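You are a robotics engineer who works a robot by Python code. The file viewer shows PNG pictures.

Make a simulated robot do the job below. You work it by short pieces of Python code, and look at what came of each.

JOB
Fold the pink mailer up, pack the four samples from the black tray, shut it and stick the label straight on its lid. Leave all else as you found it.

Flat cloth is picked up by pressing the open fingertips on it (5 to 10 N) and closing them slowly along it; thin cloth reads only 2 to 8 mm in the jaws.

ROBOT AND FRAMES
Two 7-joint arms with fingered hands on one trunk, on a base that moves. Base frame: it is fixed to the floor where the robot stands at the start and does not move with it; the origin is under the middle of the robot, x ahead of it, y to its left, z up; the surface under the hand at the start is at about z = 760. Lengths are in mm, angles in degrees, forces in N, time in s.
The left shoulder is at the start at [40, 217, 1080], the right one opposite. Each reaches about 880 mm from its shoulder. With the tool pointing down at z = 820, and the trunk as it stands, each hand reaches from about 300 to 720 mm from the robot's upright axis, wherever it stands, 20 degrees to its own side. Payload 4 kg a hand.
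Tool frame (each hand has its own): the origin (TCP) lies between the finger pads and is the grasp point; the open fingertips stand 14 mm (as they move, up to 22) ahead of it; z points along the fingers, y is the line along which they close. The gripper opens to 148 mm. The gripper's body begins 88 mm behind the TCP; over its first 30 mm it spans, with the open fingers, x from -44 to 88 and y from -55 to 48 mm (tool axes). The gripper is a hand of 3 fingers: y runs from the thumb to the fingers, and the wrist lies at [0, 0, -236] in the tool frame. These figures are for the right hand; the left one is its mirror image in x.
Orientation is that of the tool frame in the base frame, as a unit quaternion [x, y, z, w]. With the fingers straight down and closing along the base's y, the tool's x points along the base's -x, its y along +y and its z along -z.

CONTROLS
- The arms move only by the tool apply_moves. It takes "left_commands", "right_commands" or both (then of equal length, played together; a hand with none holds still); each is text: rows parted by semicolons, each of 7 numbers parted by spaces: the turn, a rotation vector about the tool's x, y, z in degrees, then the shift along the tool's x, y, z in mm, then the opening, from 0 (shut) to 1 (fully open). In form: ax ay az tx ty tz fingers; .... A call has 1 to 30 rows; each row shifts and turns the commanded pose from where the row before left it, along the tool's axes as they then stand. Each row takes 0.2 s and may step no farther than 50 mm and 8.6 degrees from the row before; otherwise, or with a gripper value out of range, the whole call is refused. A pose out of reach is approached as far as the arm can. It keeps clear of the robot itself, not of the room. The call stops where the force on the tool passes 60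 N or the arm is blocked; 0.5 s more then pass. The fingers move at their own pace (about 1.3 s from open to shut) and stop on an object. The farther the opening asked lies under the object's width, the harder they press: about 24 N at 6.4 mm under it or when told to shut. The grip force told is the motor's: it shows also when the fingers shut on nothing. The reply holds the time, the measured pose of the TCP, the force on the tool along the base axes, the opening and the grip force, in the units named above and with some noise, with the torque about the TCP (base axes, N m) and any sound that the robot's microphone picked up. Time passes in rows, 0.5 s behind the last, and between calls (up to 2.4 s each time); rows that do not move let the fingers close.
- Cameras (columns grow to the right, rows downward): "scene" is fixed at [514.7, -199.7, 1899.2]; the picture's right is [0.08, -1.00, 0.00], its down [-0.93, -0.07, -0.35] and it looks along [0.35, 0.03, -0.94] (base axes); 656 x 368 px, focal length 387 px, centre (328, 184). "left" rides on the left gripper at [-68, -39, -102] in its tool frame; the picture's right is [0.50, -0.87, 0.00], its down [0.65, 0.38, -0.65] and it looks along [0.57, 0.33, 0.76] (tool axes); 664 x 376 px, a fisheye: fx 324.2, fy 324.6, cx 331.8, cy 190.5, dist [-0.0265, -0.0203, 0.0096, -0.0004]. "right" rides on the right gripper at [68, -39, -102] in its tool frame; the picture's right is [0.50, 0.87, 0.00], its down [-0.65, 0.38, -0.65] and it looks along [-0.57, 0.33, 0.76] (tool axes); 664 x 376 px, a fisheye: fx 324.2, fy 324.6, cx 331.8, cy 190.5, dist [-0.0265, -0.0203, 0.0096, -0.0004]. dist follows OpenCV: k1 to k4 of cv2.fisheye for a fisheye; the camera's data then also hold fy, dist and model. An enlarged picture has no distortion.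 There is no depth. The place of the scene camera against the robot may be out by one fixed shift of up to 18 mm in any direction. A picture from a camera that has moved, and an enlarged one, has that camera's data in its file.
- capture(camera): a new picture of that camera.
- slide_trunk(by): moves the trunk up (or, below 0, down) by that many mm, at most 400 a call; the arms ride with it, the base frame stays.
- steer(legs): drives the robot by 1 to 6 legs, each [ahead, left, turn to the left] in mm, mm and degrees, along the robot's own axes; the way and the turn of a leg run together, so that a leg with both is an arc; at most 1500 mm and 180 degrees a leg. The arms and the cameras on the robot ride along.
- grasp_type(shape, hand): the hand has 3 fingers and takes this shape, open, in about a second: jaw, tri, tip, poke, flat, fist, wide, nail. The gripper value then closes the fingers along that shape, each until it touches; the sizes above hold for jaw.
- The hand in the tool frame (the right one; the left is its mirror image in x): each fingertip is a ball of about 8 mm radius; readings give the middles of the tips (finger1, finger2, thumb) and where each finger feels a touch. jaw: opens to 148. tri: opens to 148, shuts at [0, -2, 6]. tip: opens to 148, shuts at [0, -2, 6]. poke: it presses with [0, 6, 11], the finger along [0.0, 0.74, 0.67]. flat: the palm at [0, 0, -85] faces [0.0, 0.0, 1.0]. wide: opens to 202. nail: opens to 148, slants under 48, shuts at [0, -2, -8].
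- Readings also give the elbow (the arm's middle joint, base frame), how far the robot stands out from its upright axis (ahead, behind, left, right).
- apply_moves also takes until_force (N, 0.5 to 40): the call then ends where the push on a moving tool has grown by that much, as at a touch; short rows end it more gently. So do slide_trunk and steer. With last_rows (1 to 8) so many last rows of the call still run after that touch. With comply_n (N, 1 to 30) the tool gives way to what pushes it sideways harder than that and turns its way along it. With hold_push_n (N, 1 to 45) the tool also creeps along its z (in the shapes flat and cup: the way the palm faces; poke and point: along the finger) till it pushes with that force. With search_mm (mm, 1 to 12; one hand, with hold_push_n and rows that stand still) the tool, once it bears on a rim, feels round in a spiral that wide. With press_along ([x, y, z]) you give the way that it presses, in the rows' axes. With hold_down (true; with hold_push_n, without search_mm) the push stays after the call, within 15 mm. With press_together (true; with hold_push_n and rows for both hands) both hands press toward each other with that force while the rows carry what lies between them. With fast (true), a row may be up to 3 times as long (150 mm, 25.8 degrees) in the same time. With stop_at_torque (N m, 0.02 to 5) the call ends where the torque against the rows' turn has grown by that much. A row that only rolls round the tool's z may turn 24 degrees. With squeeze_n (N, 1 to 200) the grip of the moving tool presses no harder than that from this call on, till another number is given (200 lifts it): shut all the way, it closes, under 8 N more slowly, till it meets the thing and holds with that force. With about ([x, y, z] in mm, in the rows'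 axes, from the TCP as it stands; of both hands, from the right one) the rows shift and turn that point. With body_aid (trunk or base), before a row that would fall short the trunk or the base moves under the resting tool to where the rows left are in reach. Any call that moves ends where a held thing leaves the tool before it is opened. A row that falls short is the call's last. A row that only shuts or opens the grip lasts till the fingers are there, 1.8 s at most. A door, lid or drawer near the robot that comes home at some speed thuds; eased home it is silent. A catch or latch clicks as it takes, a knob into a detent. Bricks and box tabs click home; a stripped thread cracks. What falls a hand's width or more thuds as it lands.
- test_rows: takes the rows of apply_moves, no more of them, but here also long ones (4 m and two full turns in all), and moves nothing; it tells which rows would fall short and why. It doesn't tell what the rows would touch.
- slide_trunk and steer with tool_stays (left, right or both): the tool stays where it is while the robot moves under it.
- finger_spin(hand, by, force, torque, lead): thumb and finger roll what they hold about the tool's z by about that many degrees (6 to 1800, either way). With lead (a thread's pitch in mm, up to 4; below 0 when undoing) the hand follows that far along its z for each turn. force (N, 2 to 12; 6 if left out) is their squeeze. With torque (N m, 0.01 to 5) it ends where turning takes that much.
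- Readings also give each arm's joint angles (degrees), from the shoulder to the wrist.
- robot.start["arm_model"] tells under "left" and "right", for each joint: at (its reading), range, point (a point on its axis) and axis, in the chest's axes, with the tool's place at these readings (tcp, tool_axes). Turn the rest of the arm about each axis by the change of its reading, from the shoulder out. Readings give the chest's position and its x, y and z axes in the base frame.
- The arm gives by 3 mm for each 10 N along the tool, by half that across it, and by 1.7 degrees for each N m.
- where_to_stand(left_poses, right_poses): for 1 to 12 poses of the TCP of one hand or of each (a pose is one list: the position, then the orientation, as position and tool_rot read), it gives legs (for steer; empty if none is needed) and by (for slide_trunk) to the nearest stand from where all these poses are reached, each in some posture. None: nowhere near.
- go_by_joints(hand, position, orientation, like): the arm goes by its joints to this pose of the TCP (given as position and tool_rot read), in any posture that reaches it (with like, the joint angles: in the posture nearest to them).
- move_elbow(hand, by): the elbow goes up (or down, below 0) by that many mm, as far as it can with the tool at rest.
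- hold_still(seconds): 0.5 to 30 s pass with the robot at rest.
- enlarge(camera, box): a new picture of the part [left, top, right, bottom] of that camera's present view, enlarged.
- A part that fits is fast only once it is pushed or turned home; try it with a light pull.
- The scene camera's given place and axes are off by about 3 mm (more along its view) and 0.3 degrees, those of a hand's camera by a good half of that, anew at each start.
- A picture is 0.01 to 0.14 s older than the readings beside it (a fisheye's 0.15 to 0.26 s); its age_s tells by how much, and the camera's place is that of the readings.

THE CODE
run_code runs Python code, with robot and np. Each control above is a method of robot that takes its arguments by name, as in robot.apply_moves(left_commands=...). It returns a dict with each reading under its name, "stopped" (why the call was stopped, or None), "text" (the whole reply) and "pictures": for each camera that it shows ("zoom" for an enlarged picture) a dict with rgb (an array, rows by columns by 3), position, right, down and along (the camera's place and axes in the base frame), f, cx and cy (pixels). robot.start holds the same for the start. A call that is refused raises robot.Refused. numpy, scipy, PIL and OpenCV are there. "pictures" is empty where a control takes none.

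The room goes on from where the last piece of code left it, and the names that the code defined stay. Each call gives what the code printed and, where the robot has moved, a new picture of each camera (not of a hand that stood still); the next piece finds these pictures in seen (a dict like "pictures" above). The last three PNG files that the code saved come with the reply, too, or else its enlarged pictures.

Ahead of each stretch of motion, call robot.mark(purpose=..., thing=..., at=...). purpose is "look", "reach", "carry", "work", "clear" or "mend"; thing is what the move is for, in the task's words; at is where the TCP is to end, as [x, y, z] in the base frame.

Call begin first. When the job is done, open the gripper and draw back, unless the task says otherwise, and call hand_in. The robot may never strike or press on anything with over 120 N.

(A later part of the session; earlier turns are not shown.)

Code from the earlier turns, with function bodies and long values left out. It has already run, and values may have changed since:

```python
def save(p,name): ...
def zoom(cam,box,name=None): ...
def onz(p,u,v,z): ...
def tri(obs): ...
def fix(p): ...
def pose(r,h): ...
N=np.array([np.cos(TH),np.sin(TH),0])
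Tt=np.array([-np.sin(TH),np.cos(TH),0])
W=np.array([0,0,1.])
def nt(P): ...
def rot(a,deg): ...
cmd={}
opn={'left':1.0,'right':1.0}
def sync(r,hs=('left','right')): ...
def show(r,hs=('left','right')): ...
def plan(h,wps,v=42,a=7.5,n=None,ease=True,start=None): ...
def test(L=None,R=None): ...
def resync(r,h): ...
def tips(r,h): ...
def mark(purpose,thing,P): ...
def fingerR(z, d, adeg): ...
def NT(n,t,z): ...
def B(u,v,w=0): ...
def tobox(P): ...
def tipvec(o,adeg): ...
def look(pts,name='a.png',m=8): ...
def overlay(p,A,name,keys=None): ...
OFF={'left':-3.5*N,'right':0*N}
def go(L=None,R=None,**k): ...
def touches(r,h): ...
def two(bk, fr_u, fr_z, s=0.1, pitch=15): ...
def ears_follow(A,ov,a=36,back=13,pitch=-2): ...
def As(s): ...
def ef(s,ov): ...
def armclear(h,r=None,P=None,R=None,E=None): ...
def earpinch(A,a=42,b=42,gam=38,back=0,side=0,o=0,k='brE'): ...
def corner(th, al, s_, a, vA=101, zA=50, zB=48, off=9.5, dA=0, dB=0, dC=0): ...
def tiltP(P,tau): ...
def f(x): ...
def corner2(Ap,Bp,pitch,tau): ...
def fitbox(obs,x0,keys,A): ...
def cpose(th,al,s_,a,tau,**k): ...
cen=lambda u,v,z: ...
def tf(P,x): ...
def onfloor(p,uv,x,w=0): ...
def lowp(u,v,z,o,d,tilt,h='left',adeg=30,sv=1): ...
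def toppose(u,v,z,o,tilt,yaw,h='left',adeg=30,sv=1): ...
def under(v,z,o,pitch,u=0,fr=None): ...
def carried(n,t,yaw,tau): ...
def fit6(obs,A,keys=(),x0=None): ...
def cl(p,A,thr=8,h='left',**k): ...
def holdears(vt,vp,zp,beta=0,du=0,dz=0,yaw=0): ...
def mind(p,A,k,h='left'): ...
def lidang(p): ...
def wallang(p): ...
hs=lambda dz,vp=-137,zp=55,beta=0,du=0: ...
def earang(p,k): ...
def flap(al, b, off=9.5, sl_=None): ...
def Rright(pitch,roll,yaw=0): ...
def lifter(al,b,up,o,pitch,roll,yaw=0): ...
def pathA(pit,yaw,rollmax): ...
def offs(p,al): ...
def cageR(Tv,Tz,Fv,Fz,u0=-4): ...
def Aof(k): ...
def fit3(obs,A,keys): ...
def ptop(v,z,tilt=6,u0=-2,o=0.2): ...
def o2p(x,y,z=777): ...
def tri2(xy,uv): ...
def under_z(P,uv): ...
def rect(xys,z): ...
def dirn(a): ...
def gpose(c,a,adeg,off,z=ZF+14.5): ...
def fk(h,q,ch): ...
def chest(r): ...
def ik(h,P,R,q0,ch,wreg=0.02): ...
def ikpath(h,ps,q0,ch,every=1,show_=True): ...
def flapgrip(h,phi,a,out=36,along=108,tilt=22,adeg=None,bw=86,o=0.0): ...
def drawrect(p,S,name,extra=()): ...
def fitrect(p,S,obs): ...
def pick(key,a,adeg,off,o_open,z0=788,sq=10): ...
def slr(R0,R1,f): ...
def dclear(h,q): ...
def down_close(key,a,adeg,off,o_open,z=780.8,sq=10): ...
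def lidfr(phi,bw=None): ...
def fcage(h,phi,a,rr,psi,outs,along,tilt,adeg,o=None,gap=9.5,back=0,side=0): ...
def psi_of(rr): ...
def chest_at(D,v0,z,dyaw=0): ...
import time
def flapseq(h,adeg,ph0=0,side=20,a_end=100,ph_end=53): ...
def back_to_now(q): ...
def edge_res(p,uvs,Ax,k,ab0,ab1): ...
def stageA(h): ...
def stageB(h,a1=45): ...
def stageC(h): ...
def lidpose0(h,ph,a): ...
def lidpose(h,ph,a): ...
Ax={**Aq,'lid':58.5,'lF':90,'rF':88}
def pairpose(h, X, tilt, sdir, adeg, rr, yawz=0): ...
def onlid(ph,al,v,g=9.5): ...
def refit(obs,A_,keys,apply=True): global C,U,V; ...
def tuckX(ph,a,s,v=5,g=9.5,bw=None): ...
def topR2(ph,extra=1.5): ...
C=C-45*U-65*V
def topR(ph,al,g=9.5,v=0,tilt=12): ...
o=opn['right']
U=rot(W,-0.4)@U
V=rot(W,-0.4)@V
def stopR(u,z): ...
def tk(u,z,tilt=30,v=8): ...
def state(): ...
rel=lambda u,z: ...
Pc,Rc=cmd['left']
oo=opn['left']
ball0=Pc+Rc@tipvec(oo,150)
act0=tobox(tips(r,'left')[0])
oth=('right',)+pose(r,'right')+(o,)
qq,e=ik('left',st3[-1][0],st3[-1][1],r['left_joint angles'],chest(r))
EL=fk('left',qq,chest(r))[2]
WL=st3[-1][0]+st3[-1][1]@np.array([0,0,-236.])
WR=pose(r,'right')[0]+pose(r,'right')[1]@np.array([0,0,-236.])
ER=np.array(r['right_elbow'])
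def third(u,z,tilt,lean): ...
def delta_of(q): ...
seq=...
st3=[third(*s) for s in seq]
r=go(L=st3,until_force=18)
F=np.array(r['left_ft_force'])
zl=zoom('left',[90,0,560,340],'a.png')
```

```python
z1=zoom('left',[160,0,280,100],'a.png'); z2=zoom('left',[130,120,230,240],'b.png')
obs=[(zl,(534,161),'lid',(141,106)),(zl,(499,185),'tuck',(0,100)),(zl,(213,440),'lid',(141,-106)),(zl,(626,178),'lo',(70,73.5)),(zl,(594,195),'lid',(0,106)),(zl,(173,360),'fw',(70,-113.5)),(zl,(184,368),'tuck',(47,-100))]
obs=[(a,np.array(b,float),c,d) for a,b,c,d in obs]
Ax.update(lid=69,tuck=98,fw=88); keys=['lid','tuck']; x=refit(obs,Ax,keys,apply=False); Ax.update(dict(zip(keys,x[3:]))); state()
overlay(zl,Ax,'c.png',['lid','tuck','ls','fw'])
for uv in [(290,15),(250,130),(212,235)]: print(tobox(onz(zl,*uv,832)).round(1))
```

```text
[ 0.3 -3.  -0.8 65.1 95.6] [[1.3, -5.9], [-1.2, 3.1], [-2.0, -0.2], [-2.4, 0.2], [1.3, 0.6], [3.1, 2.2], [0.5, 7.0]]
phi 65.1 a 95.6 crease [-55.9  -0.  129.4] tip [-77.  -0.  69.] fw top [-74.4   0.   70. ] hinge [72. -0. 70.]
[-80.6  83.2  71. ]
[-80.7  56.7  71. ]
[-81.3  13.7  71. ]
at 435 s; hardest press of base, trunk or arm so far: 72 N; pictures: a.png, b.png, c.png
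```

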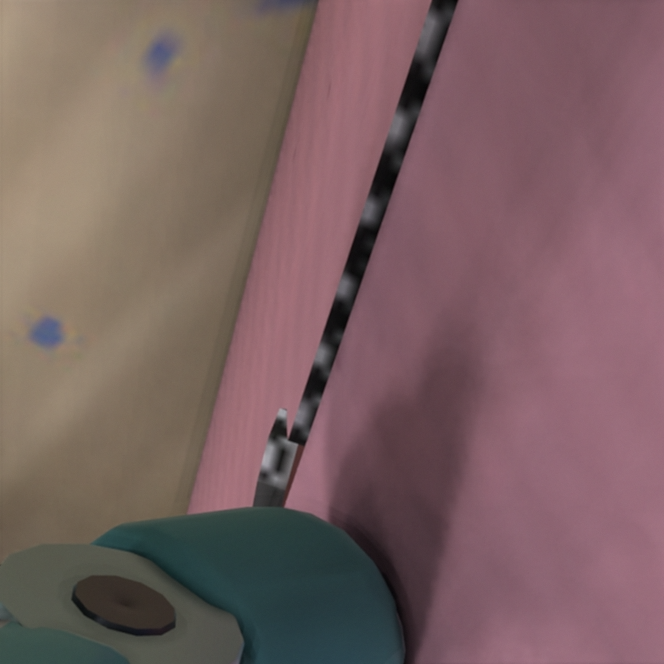

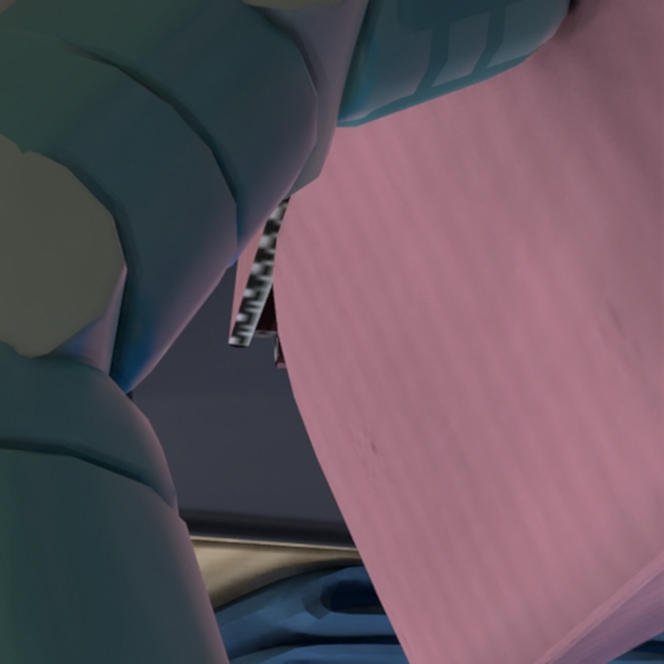

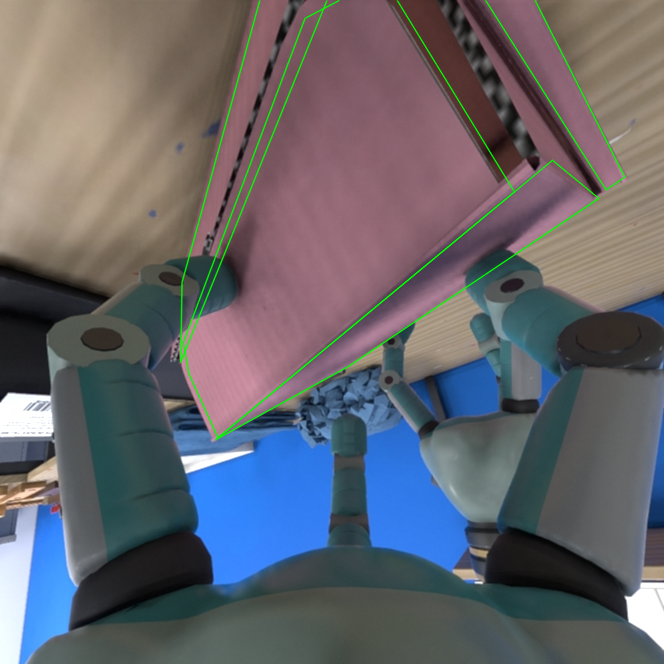

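```python
seq=[(-77,13,25,20.3),(-73,12,25.6,20.8),(-69.5,11,26.2,21.2),(-67,10,26.5,21.5),(-66,9,26,21.5)]
st4=[third(*s) for s in seq]; print([delta_of(q) for q in st4]); test(L=st4)
mark('mend','pink mailer, tuck flap',st4[-1][0])
r=go(L=st4,until_force=14); show(r,['right'])
print([tobox(t).round(1) for t in tips(r,'left')],touches(r,'left'),touches(r,'right'))
F=np.array(r['left_ft_force']); print(F@U,F@V,F[2])
zl=zoom('left',[90,0,560,340],'a.png'); z1=zoom('left',[160,0,280,100],'b.png')
```

```text
[(np.float64(12.9), np.float64(79.0), np.float64(68.0)), (np.float64(12.9), np.float64(75.0), np.float64(68.0)), (np.float64(13.0), np.float64(72.0), np.float64(69.0)), (np.float64(12.7), np.float64(69.0), np.float64(69.0)), (np.float64(11.5), np.float64(67.0), np.float64(69.0))]
test 5 every row is in reach
left fingertips at the last pose, as now bent (base frame): [[481.0, -228.0, 841.0], [562.0, -251.0, 895.0], [553.0, -155.0, 858.0]]
t 436.4 stopped: stopped in row 5 (left hand): the force on the tool changed by as much as was asked; the commanded pose now lies on the row's line, as far along as the tool got
  left P [ 524.9 -209.3  879.7] nt [556.95 -95.59 879.7 ] F(n,t,w) [-2.62 -2.09  1.1 ] tq [ 0.07  0.02 -0.06] w 97.6 g 0.0 q [ 110.   15.  -97.  106. -126.   81.  146.]
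     err [-3.67 -0.9  11.54] [ 1.06 -0.42 -1.03]
  >> left_touch: [[-45.0, 23.5, 8.6], -, [-4.7, -58.2, 15.1]]
  >> right_touch: [[45.4, 35.8, -8.9], [-46.7, 35.3, -9.1], -]
  >> left joints allow a turn about the tool's z of: [330.0, -60.0]
  >> hardest press of base, trunk or arm so far: 72 N
  >> stops so far: 2, the hardest at 61 N
  >> stopped in row 5 (left hand): the force on the tool changed by as much as was asked; the commanded pose now lies on the row's line, as far along as the tool got
t 436.4 stopped: stopped in row 5 (left hand): the force on the tool changed by as much as was asked; the commanded pose now lies on the row's line, as far along as the tool got
  right P [ 655.9 -212.5  826.9] nt [685.75 -71.49 826.9 ] F(n,t,w) [ 3.74  0.69 -0.7 ] tq [-0.   -0.03 -0.03] w 63.1 g 0.0 q [ 108.    2. -122.   46.  -85.   89.    3.]
     err [1.8 0.4 0.7] [-0.09 -0.09  0.24]
  >> left_touch: [[-45.0, 23.5, 8.6], -, [-4.7, -58.2, 15.1]]
  >> right_touch: [[45.4, 35.8, -8.9], [-46.7, 35.3, -9.1], -]
  >> left joints allow a turn about the tool's z of: [330.0, -60.0]
  >> hardest press of base, trunk or arm so far: 72 N
  >> stops so far: 2, the hardest at 61 N
  >> stopped in row 5 (left hand): the force on the tool changed by as much as was asked; the commanded pose now lies on the row's line, as far along as the tool got
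[array([-67.8,  11.4,  89.7]), array([  6.2, -25.9, 143.2]), array([  6.7,  64.5, 107.9])] [array([-63.1,  11.5,  89.4]), None, array([ 9.1, 66.9, 98.1])] [array([ 71.5, -45.3,  69.9]), array([72.1, 46.8, 69.9]), None]
-3.1594739054741896 -1.1259327869050042 1.1
at 436 s; hardest press of base, trunk or arm so far: 72 N; pictures: scene, left, a.png, b.png
```

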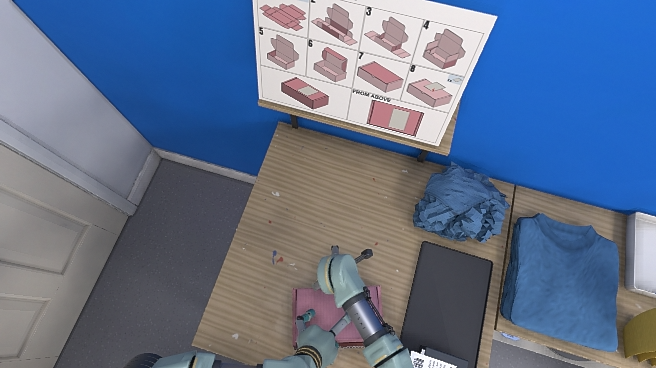

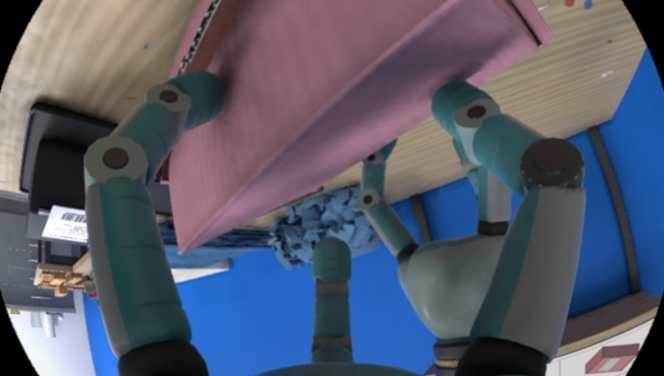

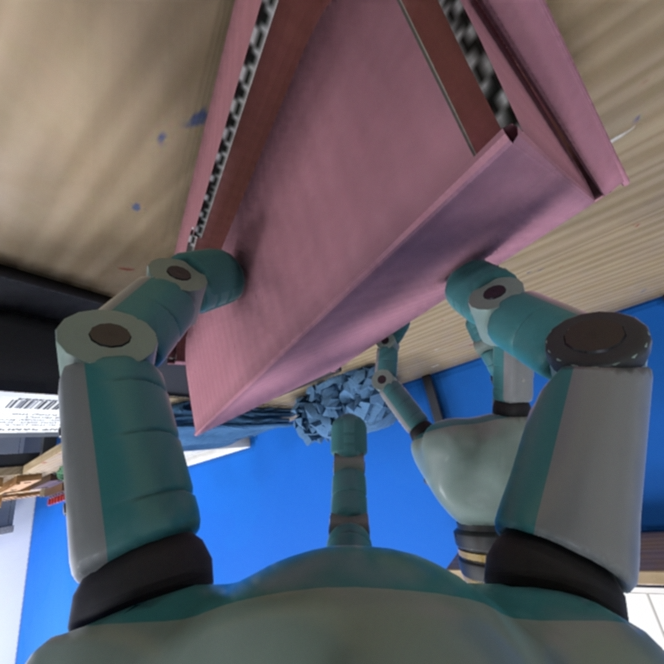

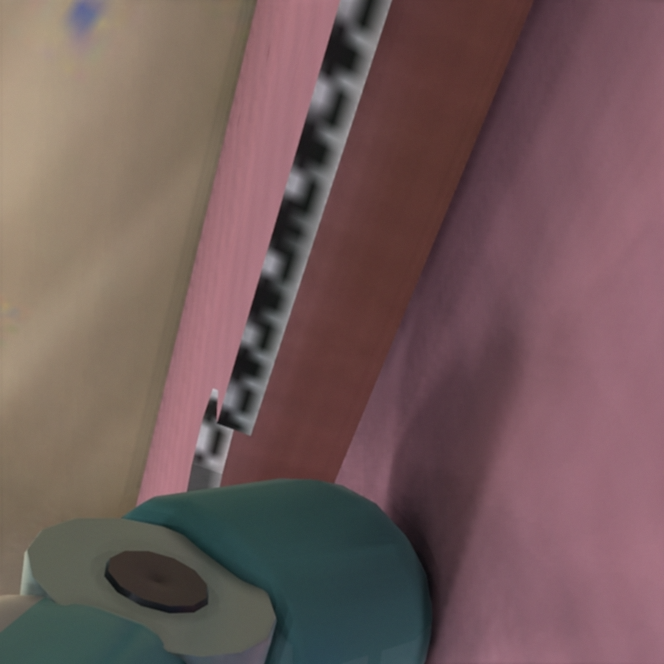

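```python
resync(r,'left'); P0,R0=cmd['left']
tb=tips(r,'left'); piv=tb[2]
def mv(du,dz,pitch=0):
    Rz=rot(V,pitch); return piv+Rz@(P0-piv)+du*U+dz*W,Rz@R0,oo
st5=[mv(0,-3),mv(0,-6),mv(-1,-8.5,0.5),mv(-3,-11,2),mv(-7,-12.5,3.5),mv(-11,-13,4),mv(-15,-13,4)]
for q in st5: print((tobox(q[0]+q[1]@R0.T@(tb[0]-P0))).round(1),(tobox(q[0]+q[1]@R0.T@(tb[2]-P0))).round(1))
test(L=st5)
mark('work','pink mailer, tuck flap',st5[-1][0])
r=go(L=st5); show(r,['right'])
print([tobox(t).round(1) for t in tips(r,'left')],touches(r,'left'),touches(r,'right'))
F=np.array(r['left_ft_force']); print(F@U,F@V,F[2])
zl=zoom('left',[90,0,560,340],'a.png')
```

```text
[-67.8  11.4  86.7] [  6.7  64.5 104.9]
[-67.8  11.4  83.7] [  6.7  64.5 101.9]
[-69.   11.4  81.9] [ 5.7 64.5 99.4]
[-71.4  11.4  81.3] [ 3.7 64.5 96.9]
[-75.8  11.4  81.8] [-0.3 64.5 95.4]
[-79.9  11.4  82. ] [-4.3 64.5 94.9]
[-83.9  11.4  82. ] [-8.3 64.5 94.9]
test 7 every row is in reach
left fingertips at the last pose, as now bent (base frame): [[464.0, -225.0, 842.0], [546.0, -253.0, 891.0], [533.0, -164.0, 856.0]]
t 438.5 stopped: None
  left P [ 512.7 -212.5  869.9] nt [ 545.68 -101.26  869.9 ] F(n,t,w) [1.24 0.88 3.5 ] tq [ 0.2  -0.1  -0.07] w 98.6 g 0.2 q [ 109.   15.  -96.  107. -125.   82.  146.]
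     err [ 1.32 -1.63  1.72] [ 0.27 -0.51  0.3 ]
  >> left_touch: [-, -, [-5.0, -66.3, 12.9]]
  >> left joints allow a turn about the tool's z of: [330.0, -60.0]
  >> hardest press of base, trunk or arm so far: 72 N
  >> stops so far: 2, the hardest at 61 N
t 438.5 stopped: None
  right P [ 655.7 -212.4  826.5] nt [685.53 -71.43 826.5 ] F(n,t,w) [ 0.36 -0.23  0.1 ] tq [ 0.03 -0.   -0.01] w 64.5 g 0.0 q [ 108.    2. -122.   47.  -85.   89.    3.]
     err [1.6 0.5 0.3] [ 0.07 -0.08  0.25]
  >> left_touch: [-, -, [-5.0, -66.3, 12.9]]
  >> left joints allow a turn about the tool's z of: [330.0, -60.0]
  >> hardest press of base, trunk or arm so far: 72 N
  >> stops so far: 2, the hardest at 61 N
[array([-83.6,   7.5,  83. ]), array([ -4.6, -27.5, 131.5]), array([-2.9, 69. , 96.1])] [None, None, array([-2.3, 73.3, 87.5])] []
1.462319711465766 0.4261702259176235 3.5
at 438 s; hardest press of base, trunk or arm so far: 72 N; pictures: scene, left, a.png
```

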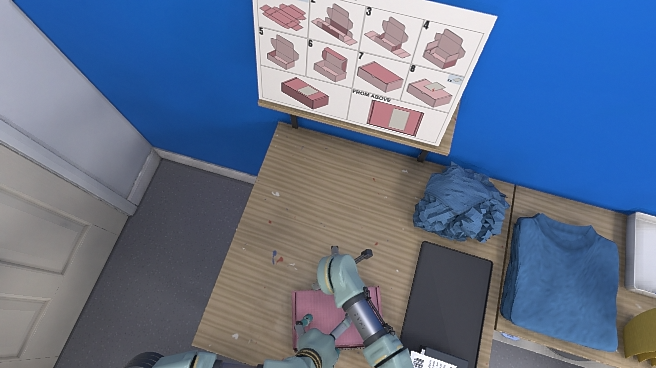

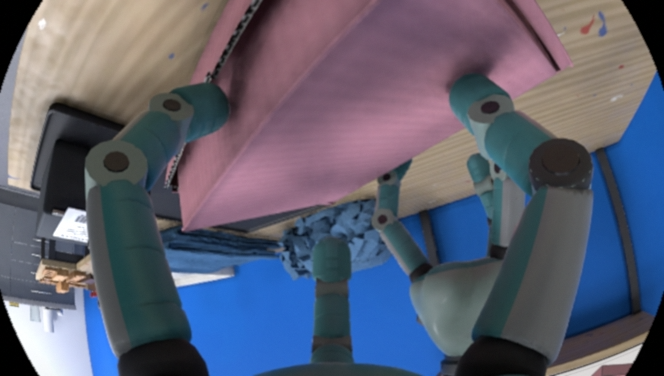

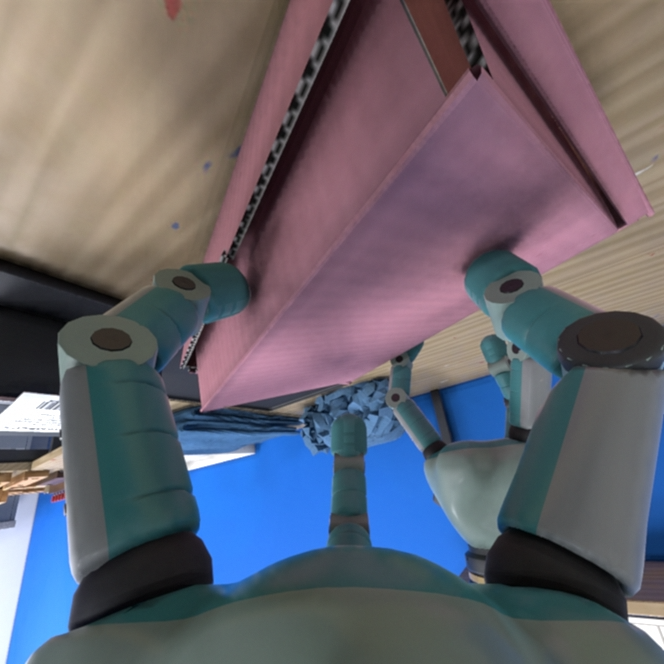

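```python
ch=chest(r); print(nt(ch[0]),nt(C),np.degrees(np.arctan2(U@Tt,U@N)))
YB=np.degrees(np.arctan2(U@Tt,U@N))
def labpose(X,axis_deg,gam,pitch,adeg,up=False):
    d=dirn(axis_deg+gam); z=d*np.cos(np.radians(pitch))-W*np.sin(np.radians(pitch))
    return X,fingerR(z,W if up else -W,adeg),0.1
Xp=NT(517,-316,842)
q_now=r['left_joint angles']
def chain_ik(poses,q0,c2,start):
    q=np.array(q0,float); out=[]; prev=start
    for p_ in poses:
        for s in plan('left',[p_],v=120,a=8,start=prev,ease=False)[3::4]+[p_]: q,e=ik('left',s[0],s[1],q,c2)
        out.append((q.round().astype(int).tolist(),round(e))); prev=p_
    return out
st=pose(r,'left')+(0.1,); t0=time.time()
for gam,pitch in ((0,30),(-25,30),(-45,30)):
    for adeg in (150,30,270):
        pk=labpose(Xp,-91.5,gam,pitch,adeg); pl_=labpose(B(-47,0,100),YB,gam,pitch+5,adeg)
        print(gam,pitch,adeg,chain_ik([pk,pl_],q_now,ch,st))
print(time.time()-t0)
```

```text
[  25.58 -135.24  984.3 ] [ 583.37 -106.68  762.  ] 18.950652640923714
0 30 150 [([80, 1, -79, 79, -84, 53, 9], 0), ([123, -12, -118, 109, -144, 99, 164], 0)]
0 30 30 [([117, -12, -141, 79, 43, 42, 170], 0), ([25, -21, -41, 123, -1, -112, 170], 68)]
0 30 270 [([74, 0, -70, 79, -96, 62, 129], 0), ([104, -21, -88, 44, -162, 148, 170], 162)]
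-25 30 150 [([83, -14, -76, 40, -77, 94, -46], 0), ([121, 2, -119, 122, -158, 82, 159], 0)]
-25 30 30 [([103, -20, -139, 40, 0, 87, 170], 0), ([31, -21, -33, 125, 28, -127, 170], 26)]
-25 30 270 [([81, -14, -72, 40, -82, 96, 74], 0), ([61, 12, -41, 111, -162, 110, 170], 107)]
-45 30 150 [([88, -21, -90, 23, -69, 112, -74], 31), ([105, 19, -104, 124, -162, 73, 129], 0)]
-45 30 30 [([88, -21, -90, 23, -69, 112, 166], 31), ([37, -21, -21, 124, 59, -142, 170], 4)]
-45 30 270 [([88, -21, -90, 23, -69, 112, 46], 31), ([58, 13, -42, 116, -162, 105, 170], 53)]
11.118349313735962
at 438 s; hardest press of base, trunk or arm so far: 72 N; pictures: none, as the robot has not moved
```

```python
sync(r,['right']); PR0,RR0=cmd['right']; Rw=rot(V,-8)@RR0
wr=[(PR0+U*8+W*45,RR0,o),(NT(700,-170,935),slr(RR0,Rw,.5),o),(NT(690,-310,950),Rw,o)]
Rr=plan('right',wr,v=38)
P0,R0=cmd['left']; tb=tips(r,'left'); piv=tb[2]
st6=[mv(0,-3,4),mv(0,-6,8),mv(-.5,-9,12),mv(-1,-12,15),mv(-1,-15,17.5),mv(-1,-18,19),mv(-1,-21,20.5),mv(-1,-24,22)]
for q in st6: print([(tobox(q[0]+q[1]@R0.T@(t_-P0))).round(1) for t_ in tb])
test(R=Rr)
mark('clear','pink mailer, back wall',wr[-1][0])
r=go(R=Rr); test(L=st6)
```

```text
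[array([-84.3,   7.5,  85.6]), array([ -2.1, -27.5, 128.5]), array([-2.9, 69. , 93.1])]
[array([-84.6,   7.5,  88.3]), array([  0.3, -27.5, 125.4]), array([-2.9, 69. , 90.1])]
[array([-85.1,   7.5,  91. ]), array([  2.3, -27.5, 122.1]), array([-3.4, 69. , 87.1])]
[array([-85.3,   7.5,  92.3]), array([  3.6, -27.5, 118.7]), array([-3.9, 69. , 84.1])]
[array([-84.8,   7.5,  92.8]), array([  5.1, -27.5, 115.4]), array([-3.9, 69. , 81.1])]
[array([-84.5,   7.5,  92. ]), array([  6. , -27.5, 112.1]), array([-3.9, 69. , 78.1])]
[array([-84.1,   7.5,  91.1]), array([  6.9, -27.5, 108.9]), array([-3.9, 69. , 75.1])]
[array([-83.7,   7.5,  90.2]), array([  7.8, -27.5, 105.6]), array([-3.9, 69. , 72.1])]
test 10 every row is in reach
right fingertips at the last pose, as now bent (base frame): [[595.0, -484.0, 939.0], [588.0, -415.0, 939.0], [648.0, -442.0, 956.0]]
t 441.9 stopped: None
  right P [ 609.5 -448.2  949.1] nt [ 689.37 -311.68  949.1 ] F(n,t,w) [-0.76 -0.26 -1.2 ] tq [-0.   -0.03  0.  ] w 64.1 g 0.0 q [ 127.   34. -124.   71.  -90.   89.   -7.]
     err [-0.97 -1.52 -0.9 ] [0.15 0.01 0.07]
  >> left_touch: [-, -, [-5.5, -63.1, 13.9]]
  >> right joints allow a turn about the tool's z of: [180.0, -160.0]
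  >> hardest press of base, trunk or arm so far: 72 N
  >> stops so far: 2, the hardest at 61 N
test 8 every row is in reach
left fingertips at the last pose, as now bent (base frame): [[461.0, -228.0, 851.0], [558.0, -252.0, 866.0], [533.0, -160.0, 833.0]]
at 442 s; hardest press of base, trunk or arm so far: 72 N; pictures: scene, right
```

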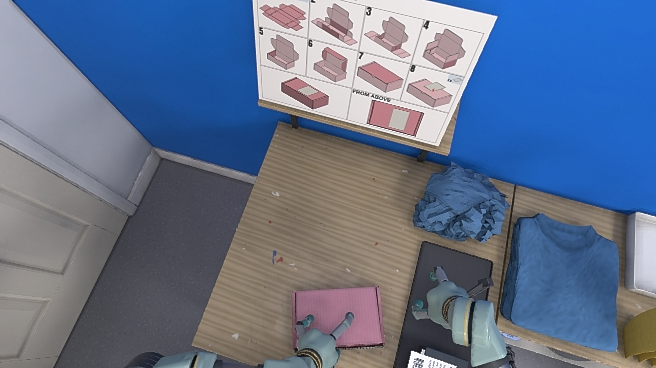

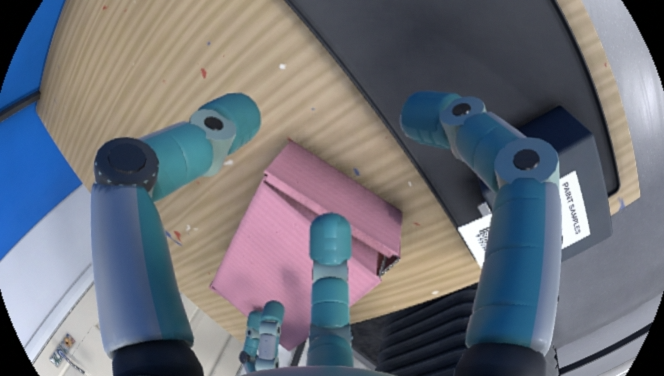

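```python
mark('work','pink mailer, lid',st6[4][0])
r=go(L=st6,until_force=13)
print([tobox(t).round(1) for t in tips(r,'left')],touches(r,'left'))
zr=zoom('right',[200,130,420,350],'a.png'); zl=zoom('left',[90,0,600,340],'b.png')
```

```text
t 444.1 stopped: None
  left P [ 518.1 -211.   859.7] nt [550.65 -98.67 859.7 ] F(n,t,w) [0.05 0.73 9.2 ] tq [ 0.57 -0.    0.03] w 99.3 g 0.0 q [ 103.   14.  -92.   87. -102.   87.  124.]
     err [ 1.28 -0.79  4.31] [ 0.36 -0.62  0.25]
  >> left_touch: [-, -, [-4.8, -60.9, 13.1]]
  >> left joints allow a turn about the tool's z of: [290.0, -50.0]
  >> hardest press of base, trunk or arm so far: 72 N
  >> stops so far: 2, the hardest at 61 N
[array([-85.2,   8.3,  93.7]), array([  7.3, -26.7, 108.8]), array([-6.4, 66.4, 77.9])] [None, None, array([-9. , 69.3, 68.4])]
at 444 s; hardest press of base, trunk or arm so far: 72 N; pictures: scene, left, a.png, b.png
```

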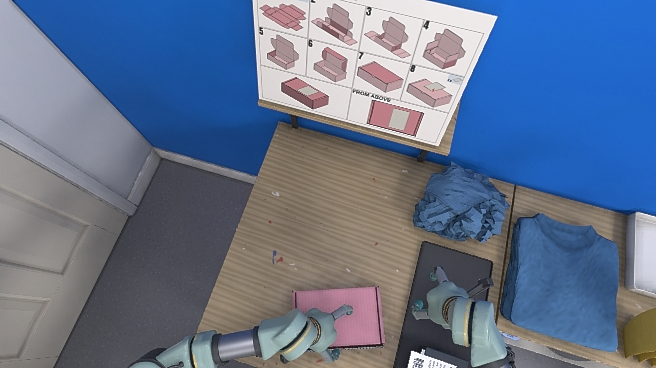

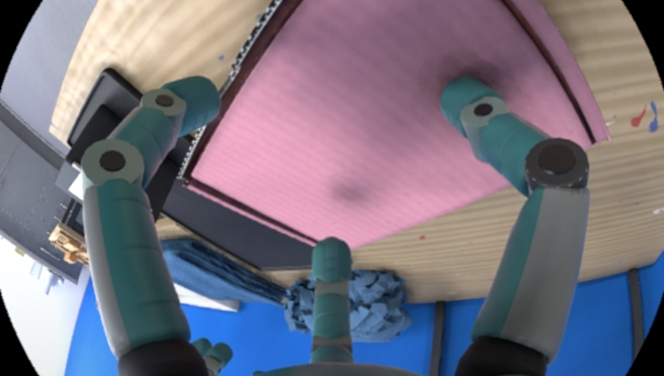

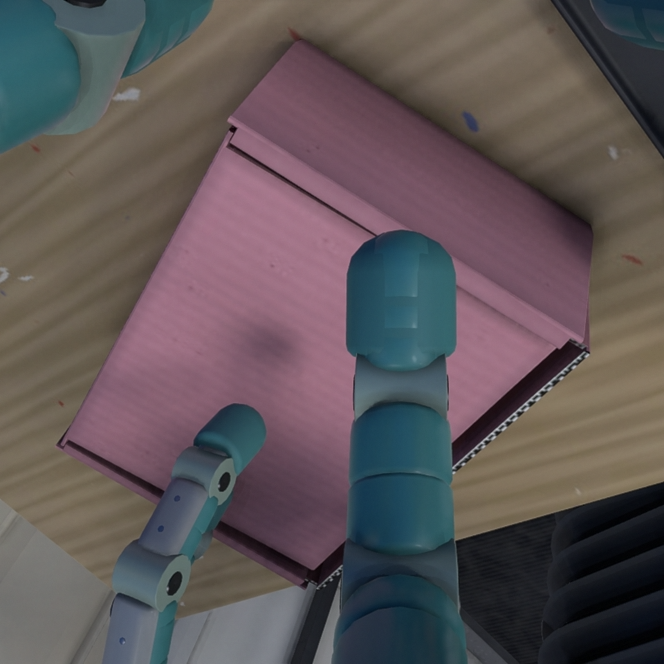

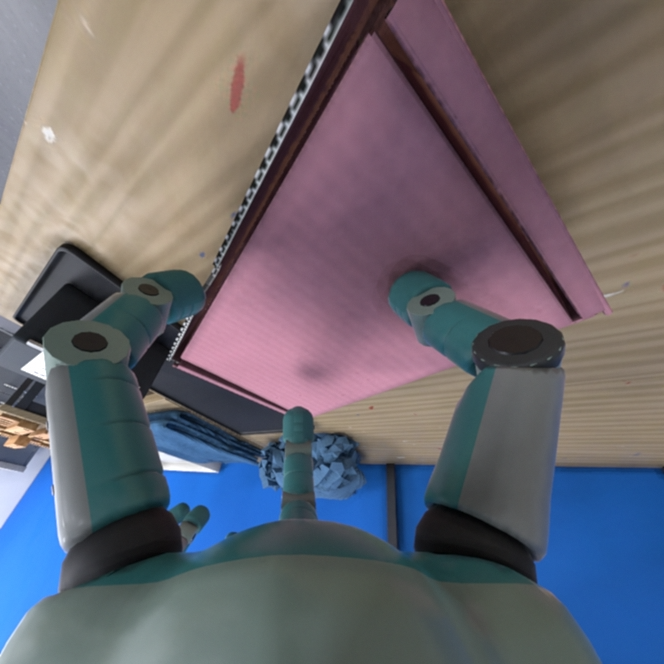

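```python
z1=zoom('right',[445,160,605,290],'a.png')
ps_=fix(zoom('scene',[395,335,475,368])); save(ps_,'b.png')
z3=zoom('left',[40,130,130,220],'c.png')
```

```text
at 444 s; hardest press of base, trunk or arm so far: 72 N; pictures: a.png, b.png, c.png
```

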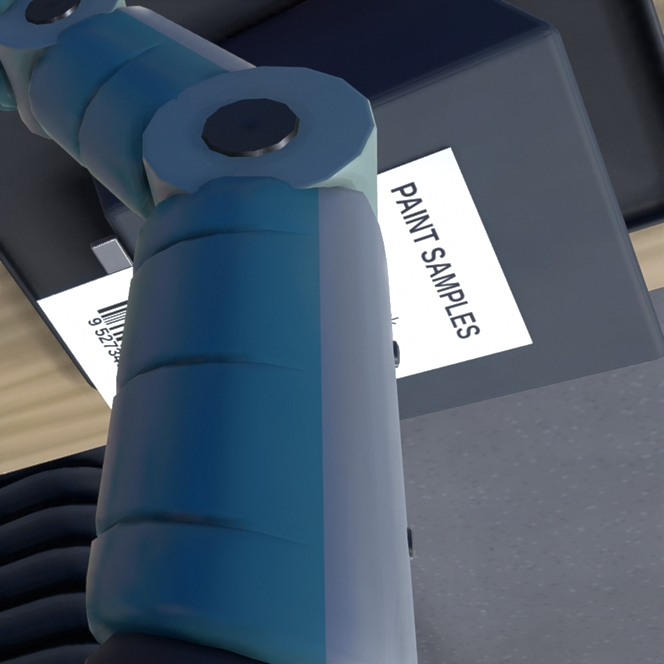

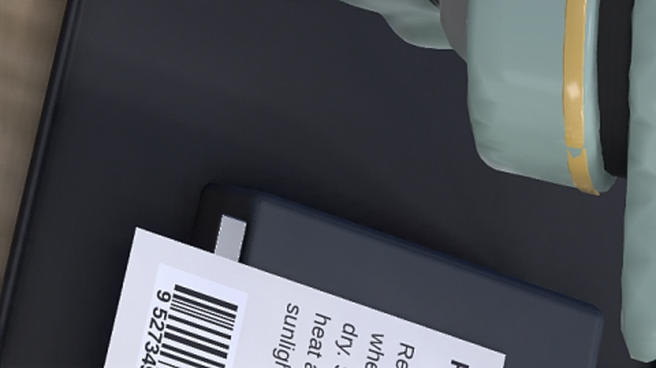

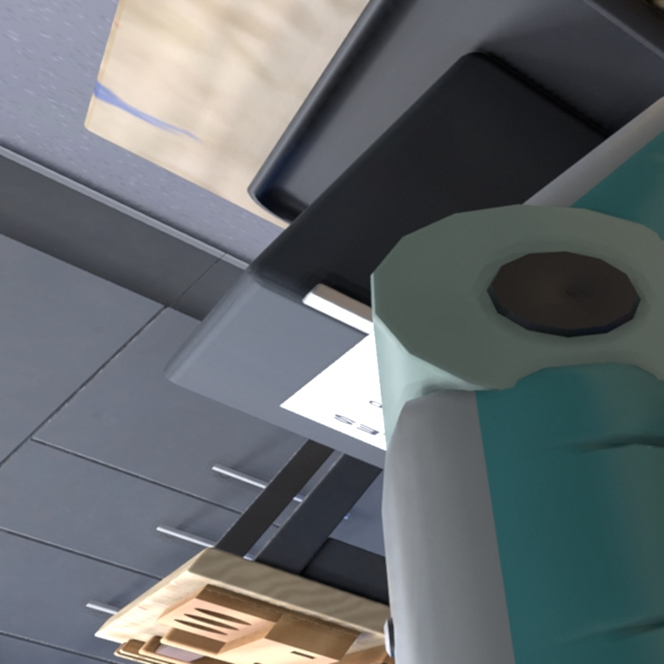

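```python
for nm,ob in (('barcode back',[(ps_,136,227),(z1,38,300)]),('title back',[(ps_,506,354),(z1,451,147)]),('title front',[(z1,533,344),(z3,279,406)]),('bar back',[(ps_,221,215),(z1,90,246)])):
    X,e=tri(ob); print(nm,nt(X).round(1),np.round(e,1))
for z_ in (840,843,846): print(z_,[nt(onz(z1,*uv,z_)).round(1) for uv in [(38,300),(451,147),(533,344)]],nt(onz(z3,279,406,z_)).round(1))
```

```text
barcode back [ 555.9 -309.2  839. ] [0.8 0.8]
title back [ 552.6 -423.8  839.3] [1. 1.]
title front [ 477.4 -420.5  841.3] [0.6 0.6]
bar back [ 566.8 -333.4  837.8] [1.2 1.2]
840 [array([ 557.2, -308.9,  840. ]), array([ 553.5, -422.6,  840. ]), array([ 476.7, -420.6,  840. ])] [ 477.1 -427.9  840. ]
843 [array([ 559.4, -309.8,  843. ]), array([ 555.8, -421.9,  843. ]), array([ 480.1, -419.9,  843. ])] [ 476.9 -415.6  843. ]
846 [array([ 561.7, -310.6,  846. ]), array([ 558.1, -421.2,  846. ]), array([ 483.4, -419.3,  846. ])] [ 476.8 -403.3  846. ]
at 444 s; hardest press of base, trunk or arm so far: 72 N; pictures: none, as the robot has not moved
```

```python
pS=look([B(-90,-130,0),B(90,130,0),B(-90,130,80),B(90,-130,80)],'a.png')
obs=[(zr,(298,41),'floor',(72,-116.5)),(zr,(593,229),'floor',(-72,-116.5)),(zr,(229,121),'ro',(70,73.5)),(zr,(583,343),'ro',(70,-73.5)),(zr,(58,446),'lo',(70,73.5)),(zr,(590,353),'fw',(70,-113.5)),(zr,(227,146),'lid',(0,-106)),(zr,(312,572),'lid',(141,106))]
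obs=[(a,np.array(b,float),c,d) for a,b,c,d in obs]
Ax.update(lid=92,tuck=90,bw=89,fw=86); keys=['lid','fw','bw']; x=refit(obs,Ax,keys); Ax.update(dict(zip(keys,x[3:]))); state(); print(nt(C),np.degrees(np.arctan2(U@Tt,U@N)))
LAX=-91.6; LEND=NT(518.5,-308,840.5)
def labgrip(depth,dz,rr,pitch=30,side=-5,o_=None):
    d=dirn(LAX); z=d*np.cos(np.radians(pitch))-W*np.sin(np.radians(pitch)); R=fingerR(z,-W,150); oo_=(rr-8)/74
    mid=(tipvec(oo_,150)+(tipvec(oo_,30)+tipvec(oo_,270))/2)/2
    return LEND+d*depth+np.cross(W,d)*side+W*dz-R@mid+OFF['left'],R,(oo_ if o_ is None else o_)
resync(r,'left'); P0,R0=cmd['left']
qh=labgrip(-6,42,26)
w=[(P0+W*42,R0,oo),(NT(530,-170,925),slr(R0,qh[1],.45),.45),(NT(515,-262,912),slr(R0,qh[1],.9),.28),qh]
ps=plan('left',w,v=36,a=8); oth=('right',)+pose(r,'right')+(o,)
for q in ps[1:]+[labgrip(-6,0,26),labgrip(12,0,26),labgrip(12,0,12)]: print(nt(q[0]).round(),cl(q,Ax,14,'left',other=oth),dclear('left',(q[0]-OFF['left'],q[1],q[2])))
test(L=ps+[labgrip(-6,0,26),labgrip(12,0,26)])
```

```text
[ 0.8 -3.7  1.  90.2 84.7 91.1] [[4.9, -0.2], [-1.6, -1.9], [0.5, -0.2], [0.3, 0.1], [-0.8, -0.2], [-0.5, 1.1], [-1.5, 0.3], [1.6, 0.4]]
phi 91.3 a 90.0 crease [-70.4  -0.   66.8] tip [-68.9  -0.    2.8] fw top [-78.4  -0.   69.7] hinge [70.6  0.  70. ]
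[ 579.54 -106.89  762.  ] 19.72074294647765
[551. -99. 902.] [] [216, 182]
[ 549. -103.  908.] [] [212, 180]
[ 547. -111.  914.] [] [206, 174]
[ 544. -122.  918.] [] [198, 166]
[ 540. -134.  922.] [] [189, 158]
[ 536. -148.  924.] [] [180, 150]
[ 532. -161.  925.] [] [171, 142]
[ 529. -172.  925.] [] [163, 135]
[ 527. -184.  925.] [] [155, 128]
[ 525. -195.  924.] [] [148, 121]
[ 523. -206.  922.] [] [139, 113]
[ 521. -218.  921.] [] [130, 104]
[ 519. -232.  918.] [] [120, 90]
[ 517. -247.  915.] [] [108, 75]
[ 515. -264.  911.] [] [90, 58]
[ 512. -288.  898.] [] [62, 31]
[ 511. -300.  891.] [] [48, 18]
[ 511. -300.  849.] ['fw:f150.1 10'] [26, 3]
[ 511. -318.  849.] [] [12, 2]
[ 511. -316.  846.] [] [11, -7]
test 20 every row is in reach
left fingertips at the last pose, as now bent (base frame): [[437.0, -395.0, 797.0], [379.0, -424.0, 873.0], [476.0, -448.0, 872.0]]
at 444 s; hardest press of base, trunk or arm so far: 72 N; pictures: scene, a.png
```

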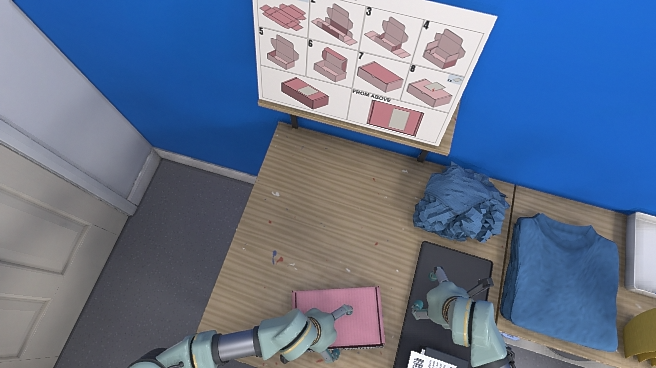

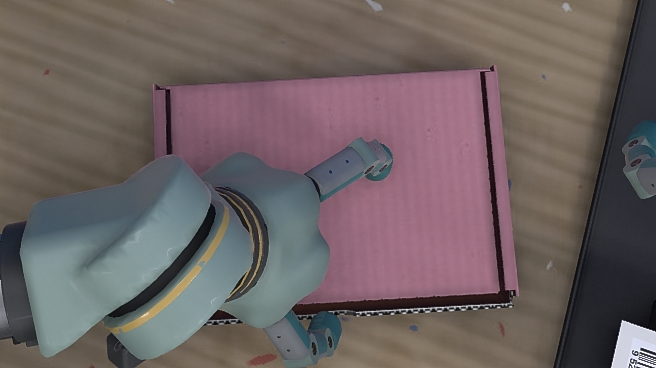

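```python
mark('reach','label',qh[0])
r=go(L=ps)
print([nt(t).round(1) for t in tips(r,'left')])
zl=zoom('left',[170,40,500,330],'a.png')
zr=zoom('right',[200,130,420,350],'b.png')
pS=look([B(-90,-130,0),B(90,130,0),B(-90,130,80),B(90,-130,80)],'c.png')
```

```text
t 448.3 stopped: None
  left P [ 436.1 -401.3  892. ] nt [ 510.01 -301.86  892.  ] F(n,t,w) [-0.43  0.11  0.  ] tq [-0.    0.02  0.01] w 34.5 g 0.1 q [ 83.   4. -74.  84. -86.  58.  13.]
     err [-1.6  -1.65  0.87] [-0.59  0.66 -0.1 ]
  >> left joints allow a turn about the tool's z of: [180.0, -160.0]
  >> hardest press of base, trunk or arm so far: 72 N
  >> stops so far: 2, the hardest at 61 N
[array([ 510.8, -295.4,  867.4]), array([ 488.8, -312.8,  900.8]), array([ 532.1, -314.2,  900.6])]
at 448 s; hardest press of base, trunk or arm so far: 72 N; pictures: scene, left, a.png, b.png, c.png
```

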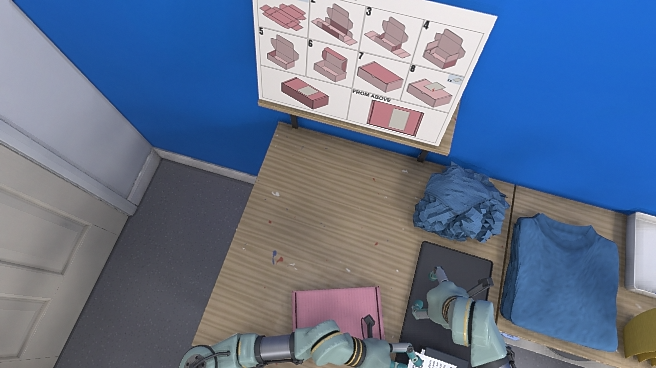

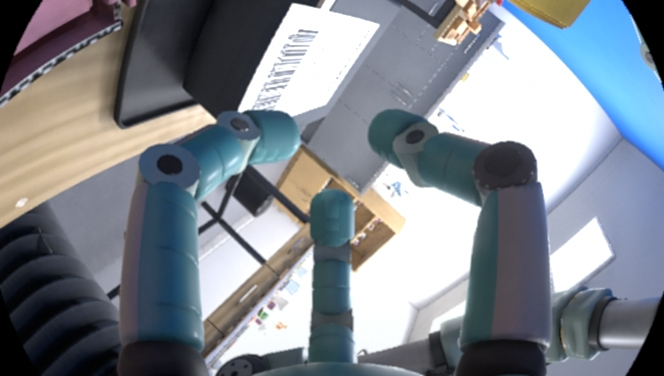

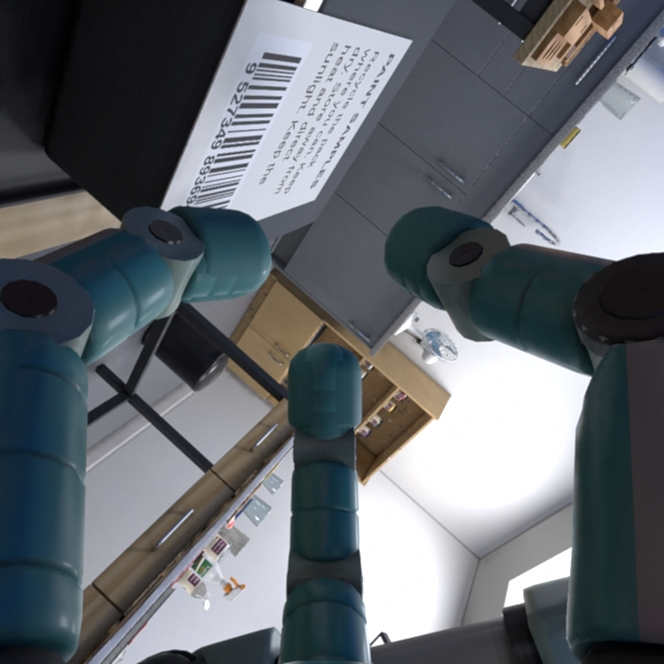

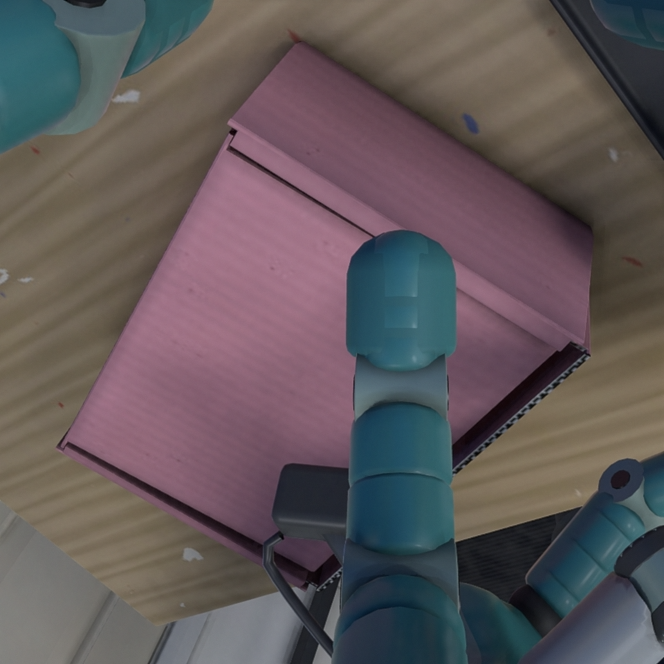

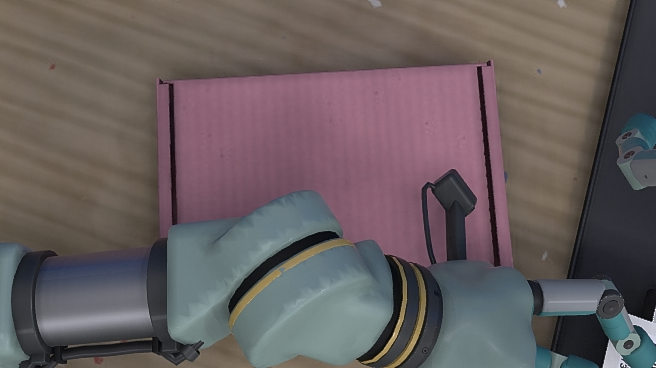

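```python
pl=seen['left']; print(nt(np.array(r['left_elbow'])))
z4=zoom('left',[220,0,400,130],'a.png')
SL=dict(c=LEND+dirn(LAX)*57,l=114,w=76,a=LAX)
drawrect(z4,[SL],'b.png')
```

```text
[383.17 144.32 945.7 ]
at 448 s; hardest press of base, trunk or arm so far: 72 N; pictures: a.png, b.png
```

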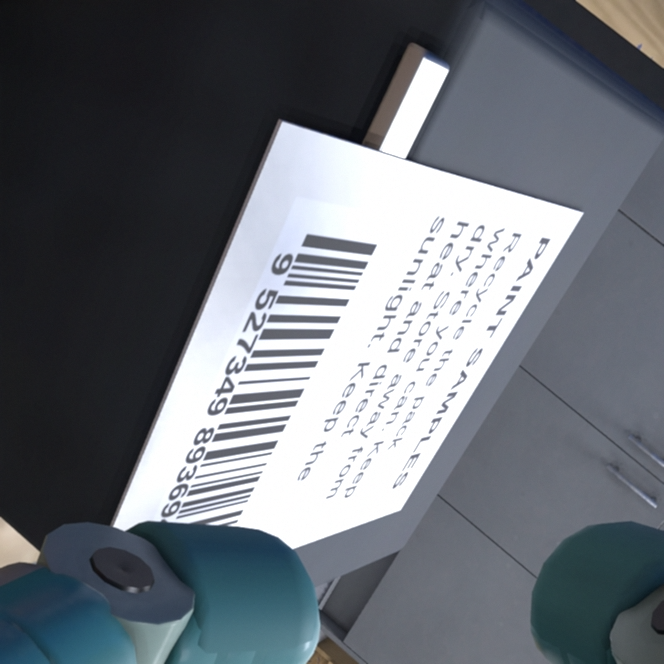

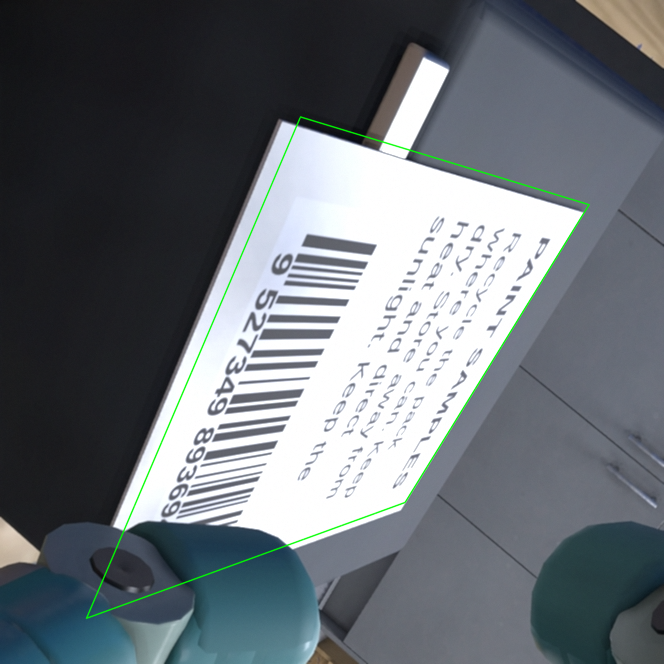

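```python
x=fitrect(z4,SL,[((-1,1),(281,121)),((1,1),(584,212)),((1,-1),(402,510))])
SL.update(c=NT(*x[:3]),a=x[3]); LAX=x[3]; LEND=SL['c']-dirn(LAX)*57; print(nt(LEND))
errL=pose(r,'left')[0]-cmd['left'][0]
def lg(*a,**k):
    q=labgrip(*a,**k); return q[0]-OFF['left']-errL,q[1],q[2]
ps=plan('left',[lg(-8,14,26),lg(-6,1,26),lg(4,0,26),lg(11,0,26)],v=12)
for q in ps: print(nt(q[0]+errL+q[1]@tipvec(q[2],150)).round(1),nt(q[0]+errL+q[1]@tipvec(q[2],30)).round(1),cl((q[0]+errL+OFF['left'],q[1],q[2]),Ax,14,'left'))
test(L=ps)
```

```text
[ 516.5 -359.7  841.9  -91.6] was [ 516.9 -365.   840.5] -91.6 [ 1.2  1.   0.8 -2.8 -3.7  1.1]
[ 518.09 -302.69  841.94]
[ 511.4 -290.4  860.5] [ 488.4 -309.2  894.3] []
[ 513.1 -286.   849.4] [ 490.  -304.9  883.1] []
[ 513.6 -284.8  837.9] [ 490.5 -303.7  871.7] ['fw:f150.1 12']
[ 513.5 -286.8  826.1] [ 490.5 -305.6  859.9] ['fw:f150.1 10']
[ 513.2 -298.5  825.1] [ 490.1 -317.3  858.8] ['fw:f150.1 13']
[ 513.1 -303.8  825.1] [ 490.  -322.7  858.8] []
test 6 every row is in reach
left fingertips at the last pose, as now bent (base frame): [[439.0, -403.0, 826.0], [414.0, -416.0, 859.0], [456.0, -427.0, 859.0]]
at 448 s; hardest press of base, trunk or arm so far: 72 N; pictures: scene
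```

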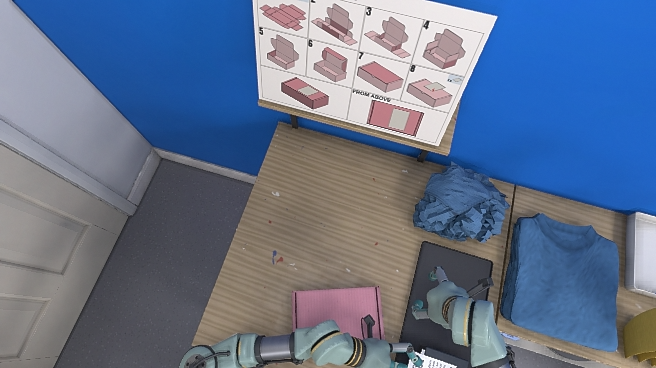

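```python
LEND=LEND+dirn(LAX)*1.5-W*0.6
oo=(26-8)/74; qf=lg(14,0,13.4); qf=(qf[0],qf[1],oo)
ps=plan('left',[lg(-8,14,26),lg(-6,0,26),lg(4,-1.5,26),qf],v=12)
mark('reach','label',qf[0]+errL)
r=go(L=ps)
print([nt(t).round(1) for t in tips(r,'left')],nt(LEND))
z4=zoom('left',[230,50,450,270],'a.png')
z1=zoom('right',[440,170,560,290],'b.png')
```

```text
t 450.9 stopped: None
  left P [ 437.  -412.6  847.2] nt [ 513.23 -312.73  847.2 ] F(n,t,w) [ 0.16 -0.27 -0.6 ] tq [ 0.06 -0.02 -0.02] w 35.9 g 0.0 q [ 78.   3. -76.  82. -88.  55.  11.]
     err [-0.75  0.01  0.83] [-0.49  0.75 -0.2 ]
  >> left joints allow a turn about the tool's z of: [180.0, -160.0]
  >> hardest press of base, trunk or arm so far: 72 N
  >> stops so far: 2, the hardest at 61 N
[array([ 513.9, -305.2,  822. ]), array([ 490.2, -323.2,  855.4]), array([ 535.3, -325.1,  855.7])] [ 518.05 -304.19  841.34]
at 451 s; hardest press of base, trunk or arm so far: 72 N; pictures: scene, left, a.png, b.png
```

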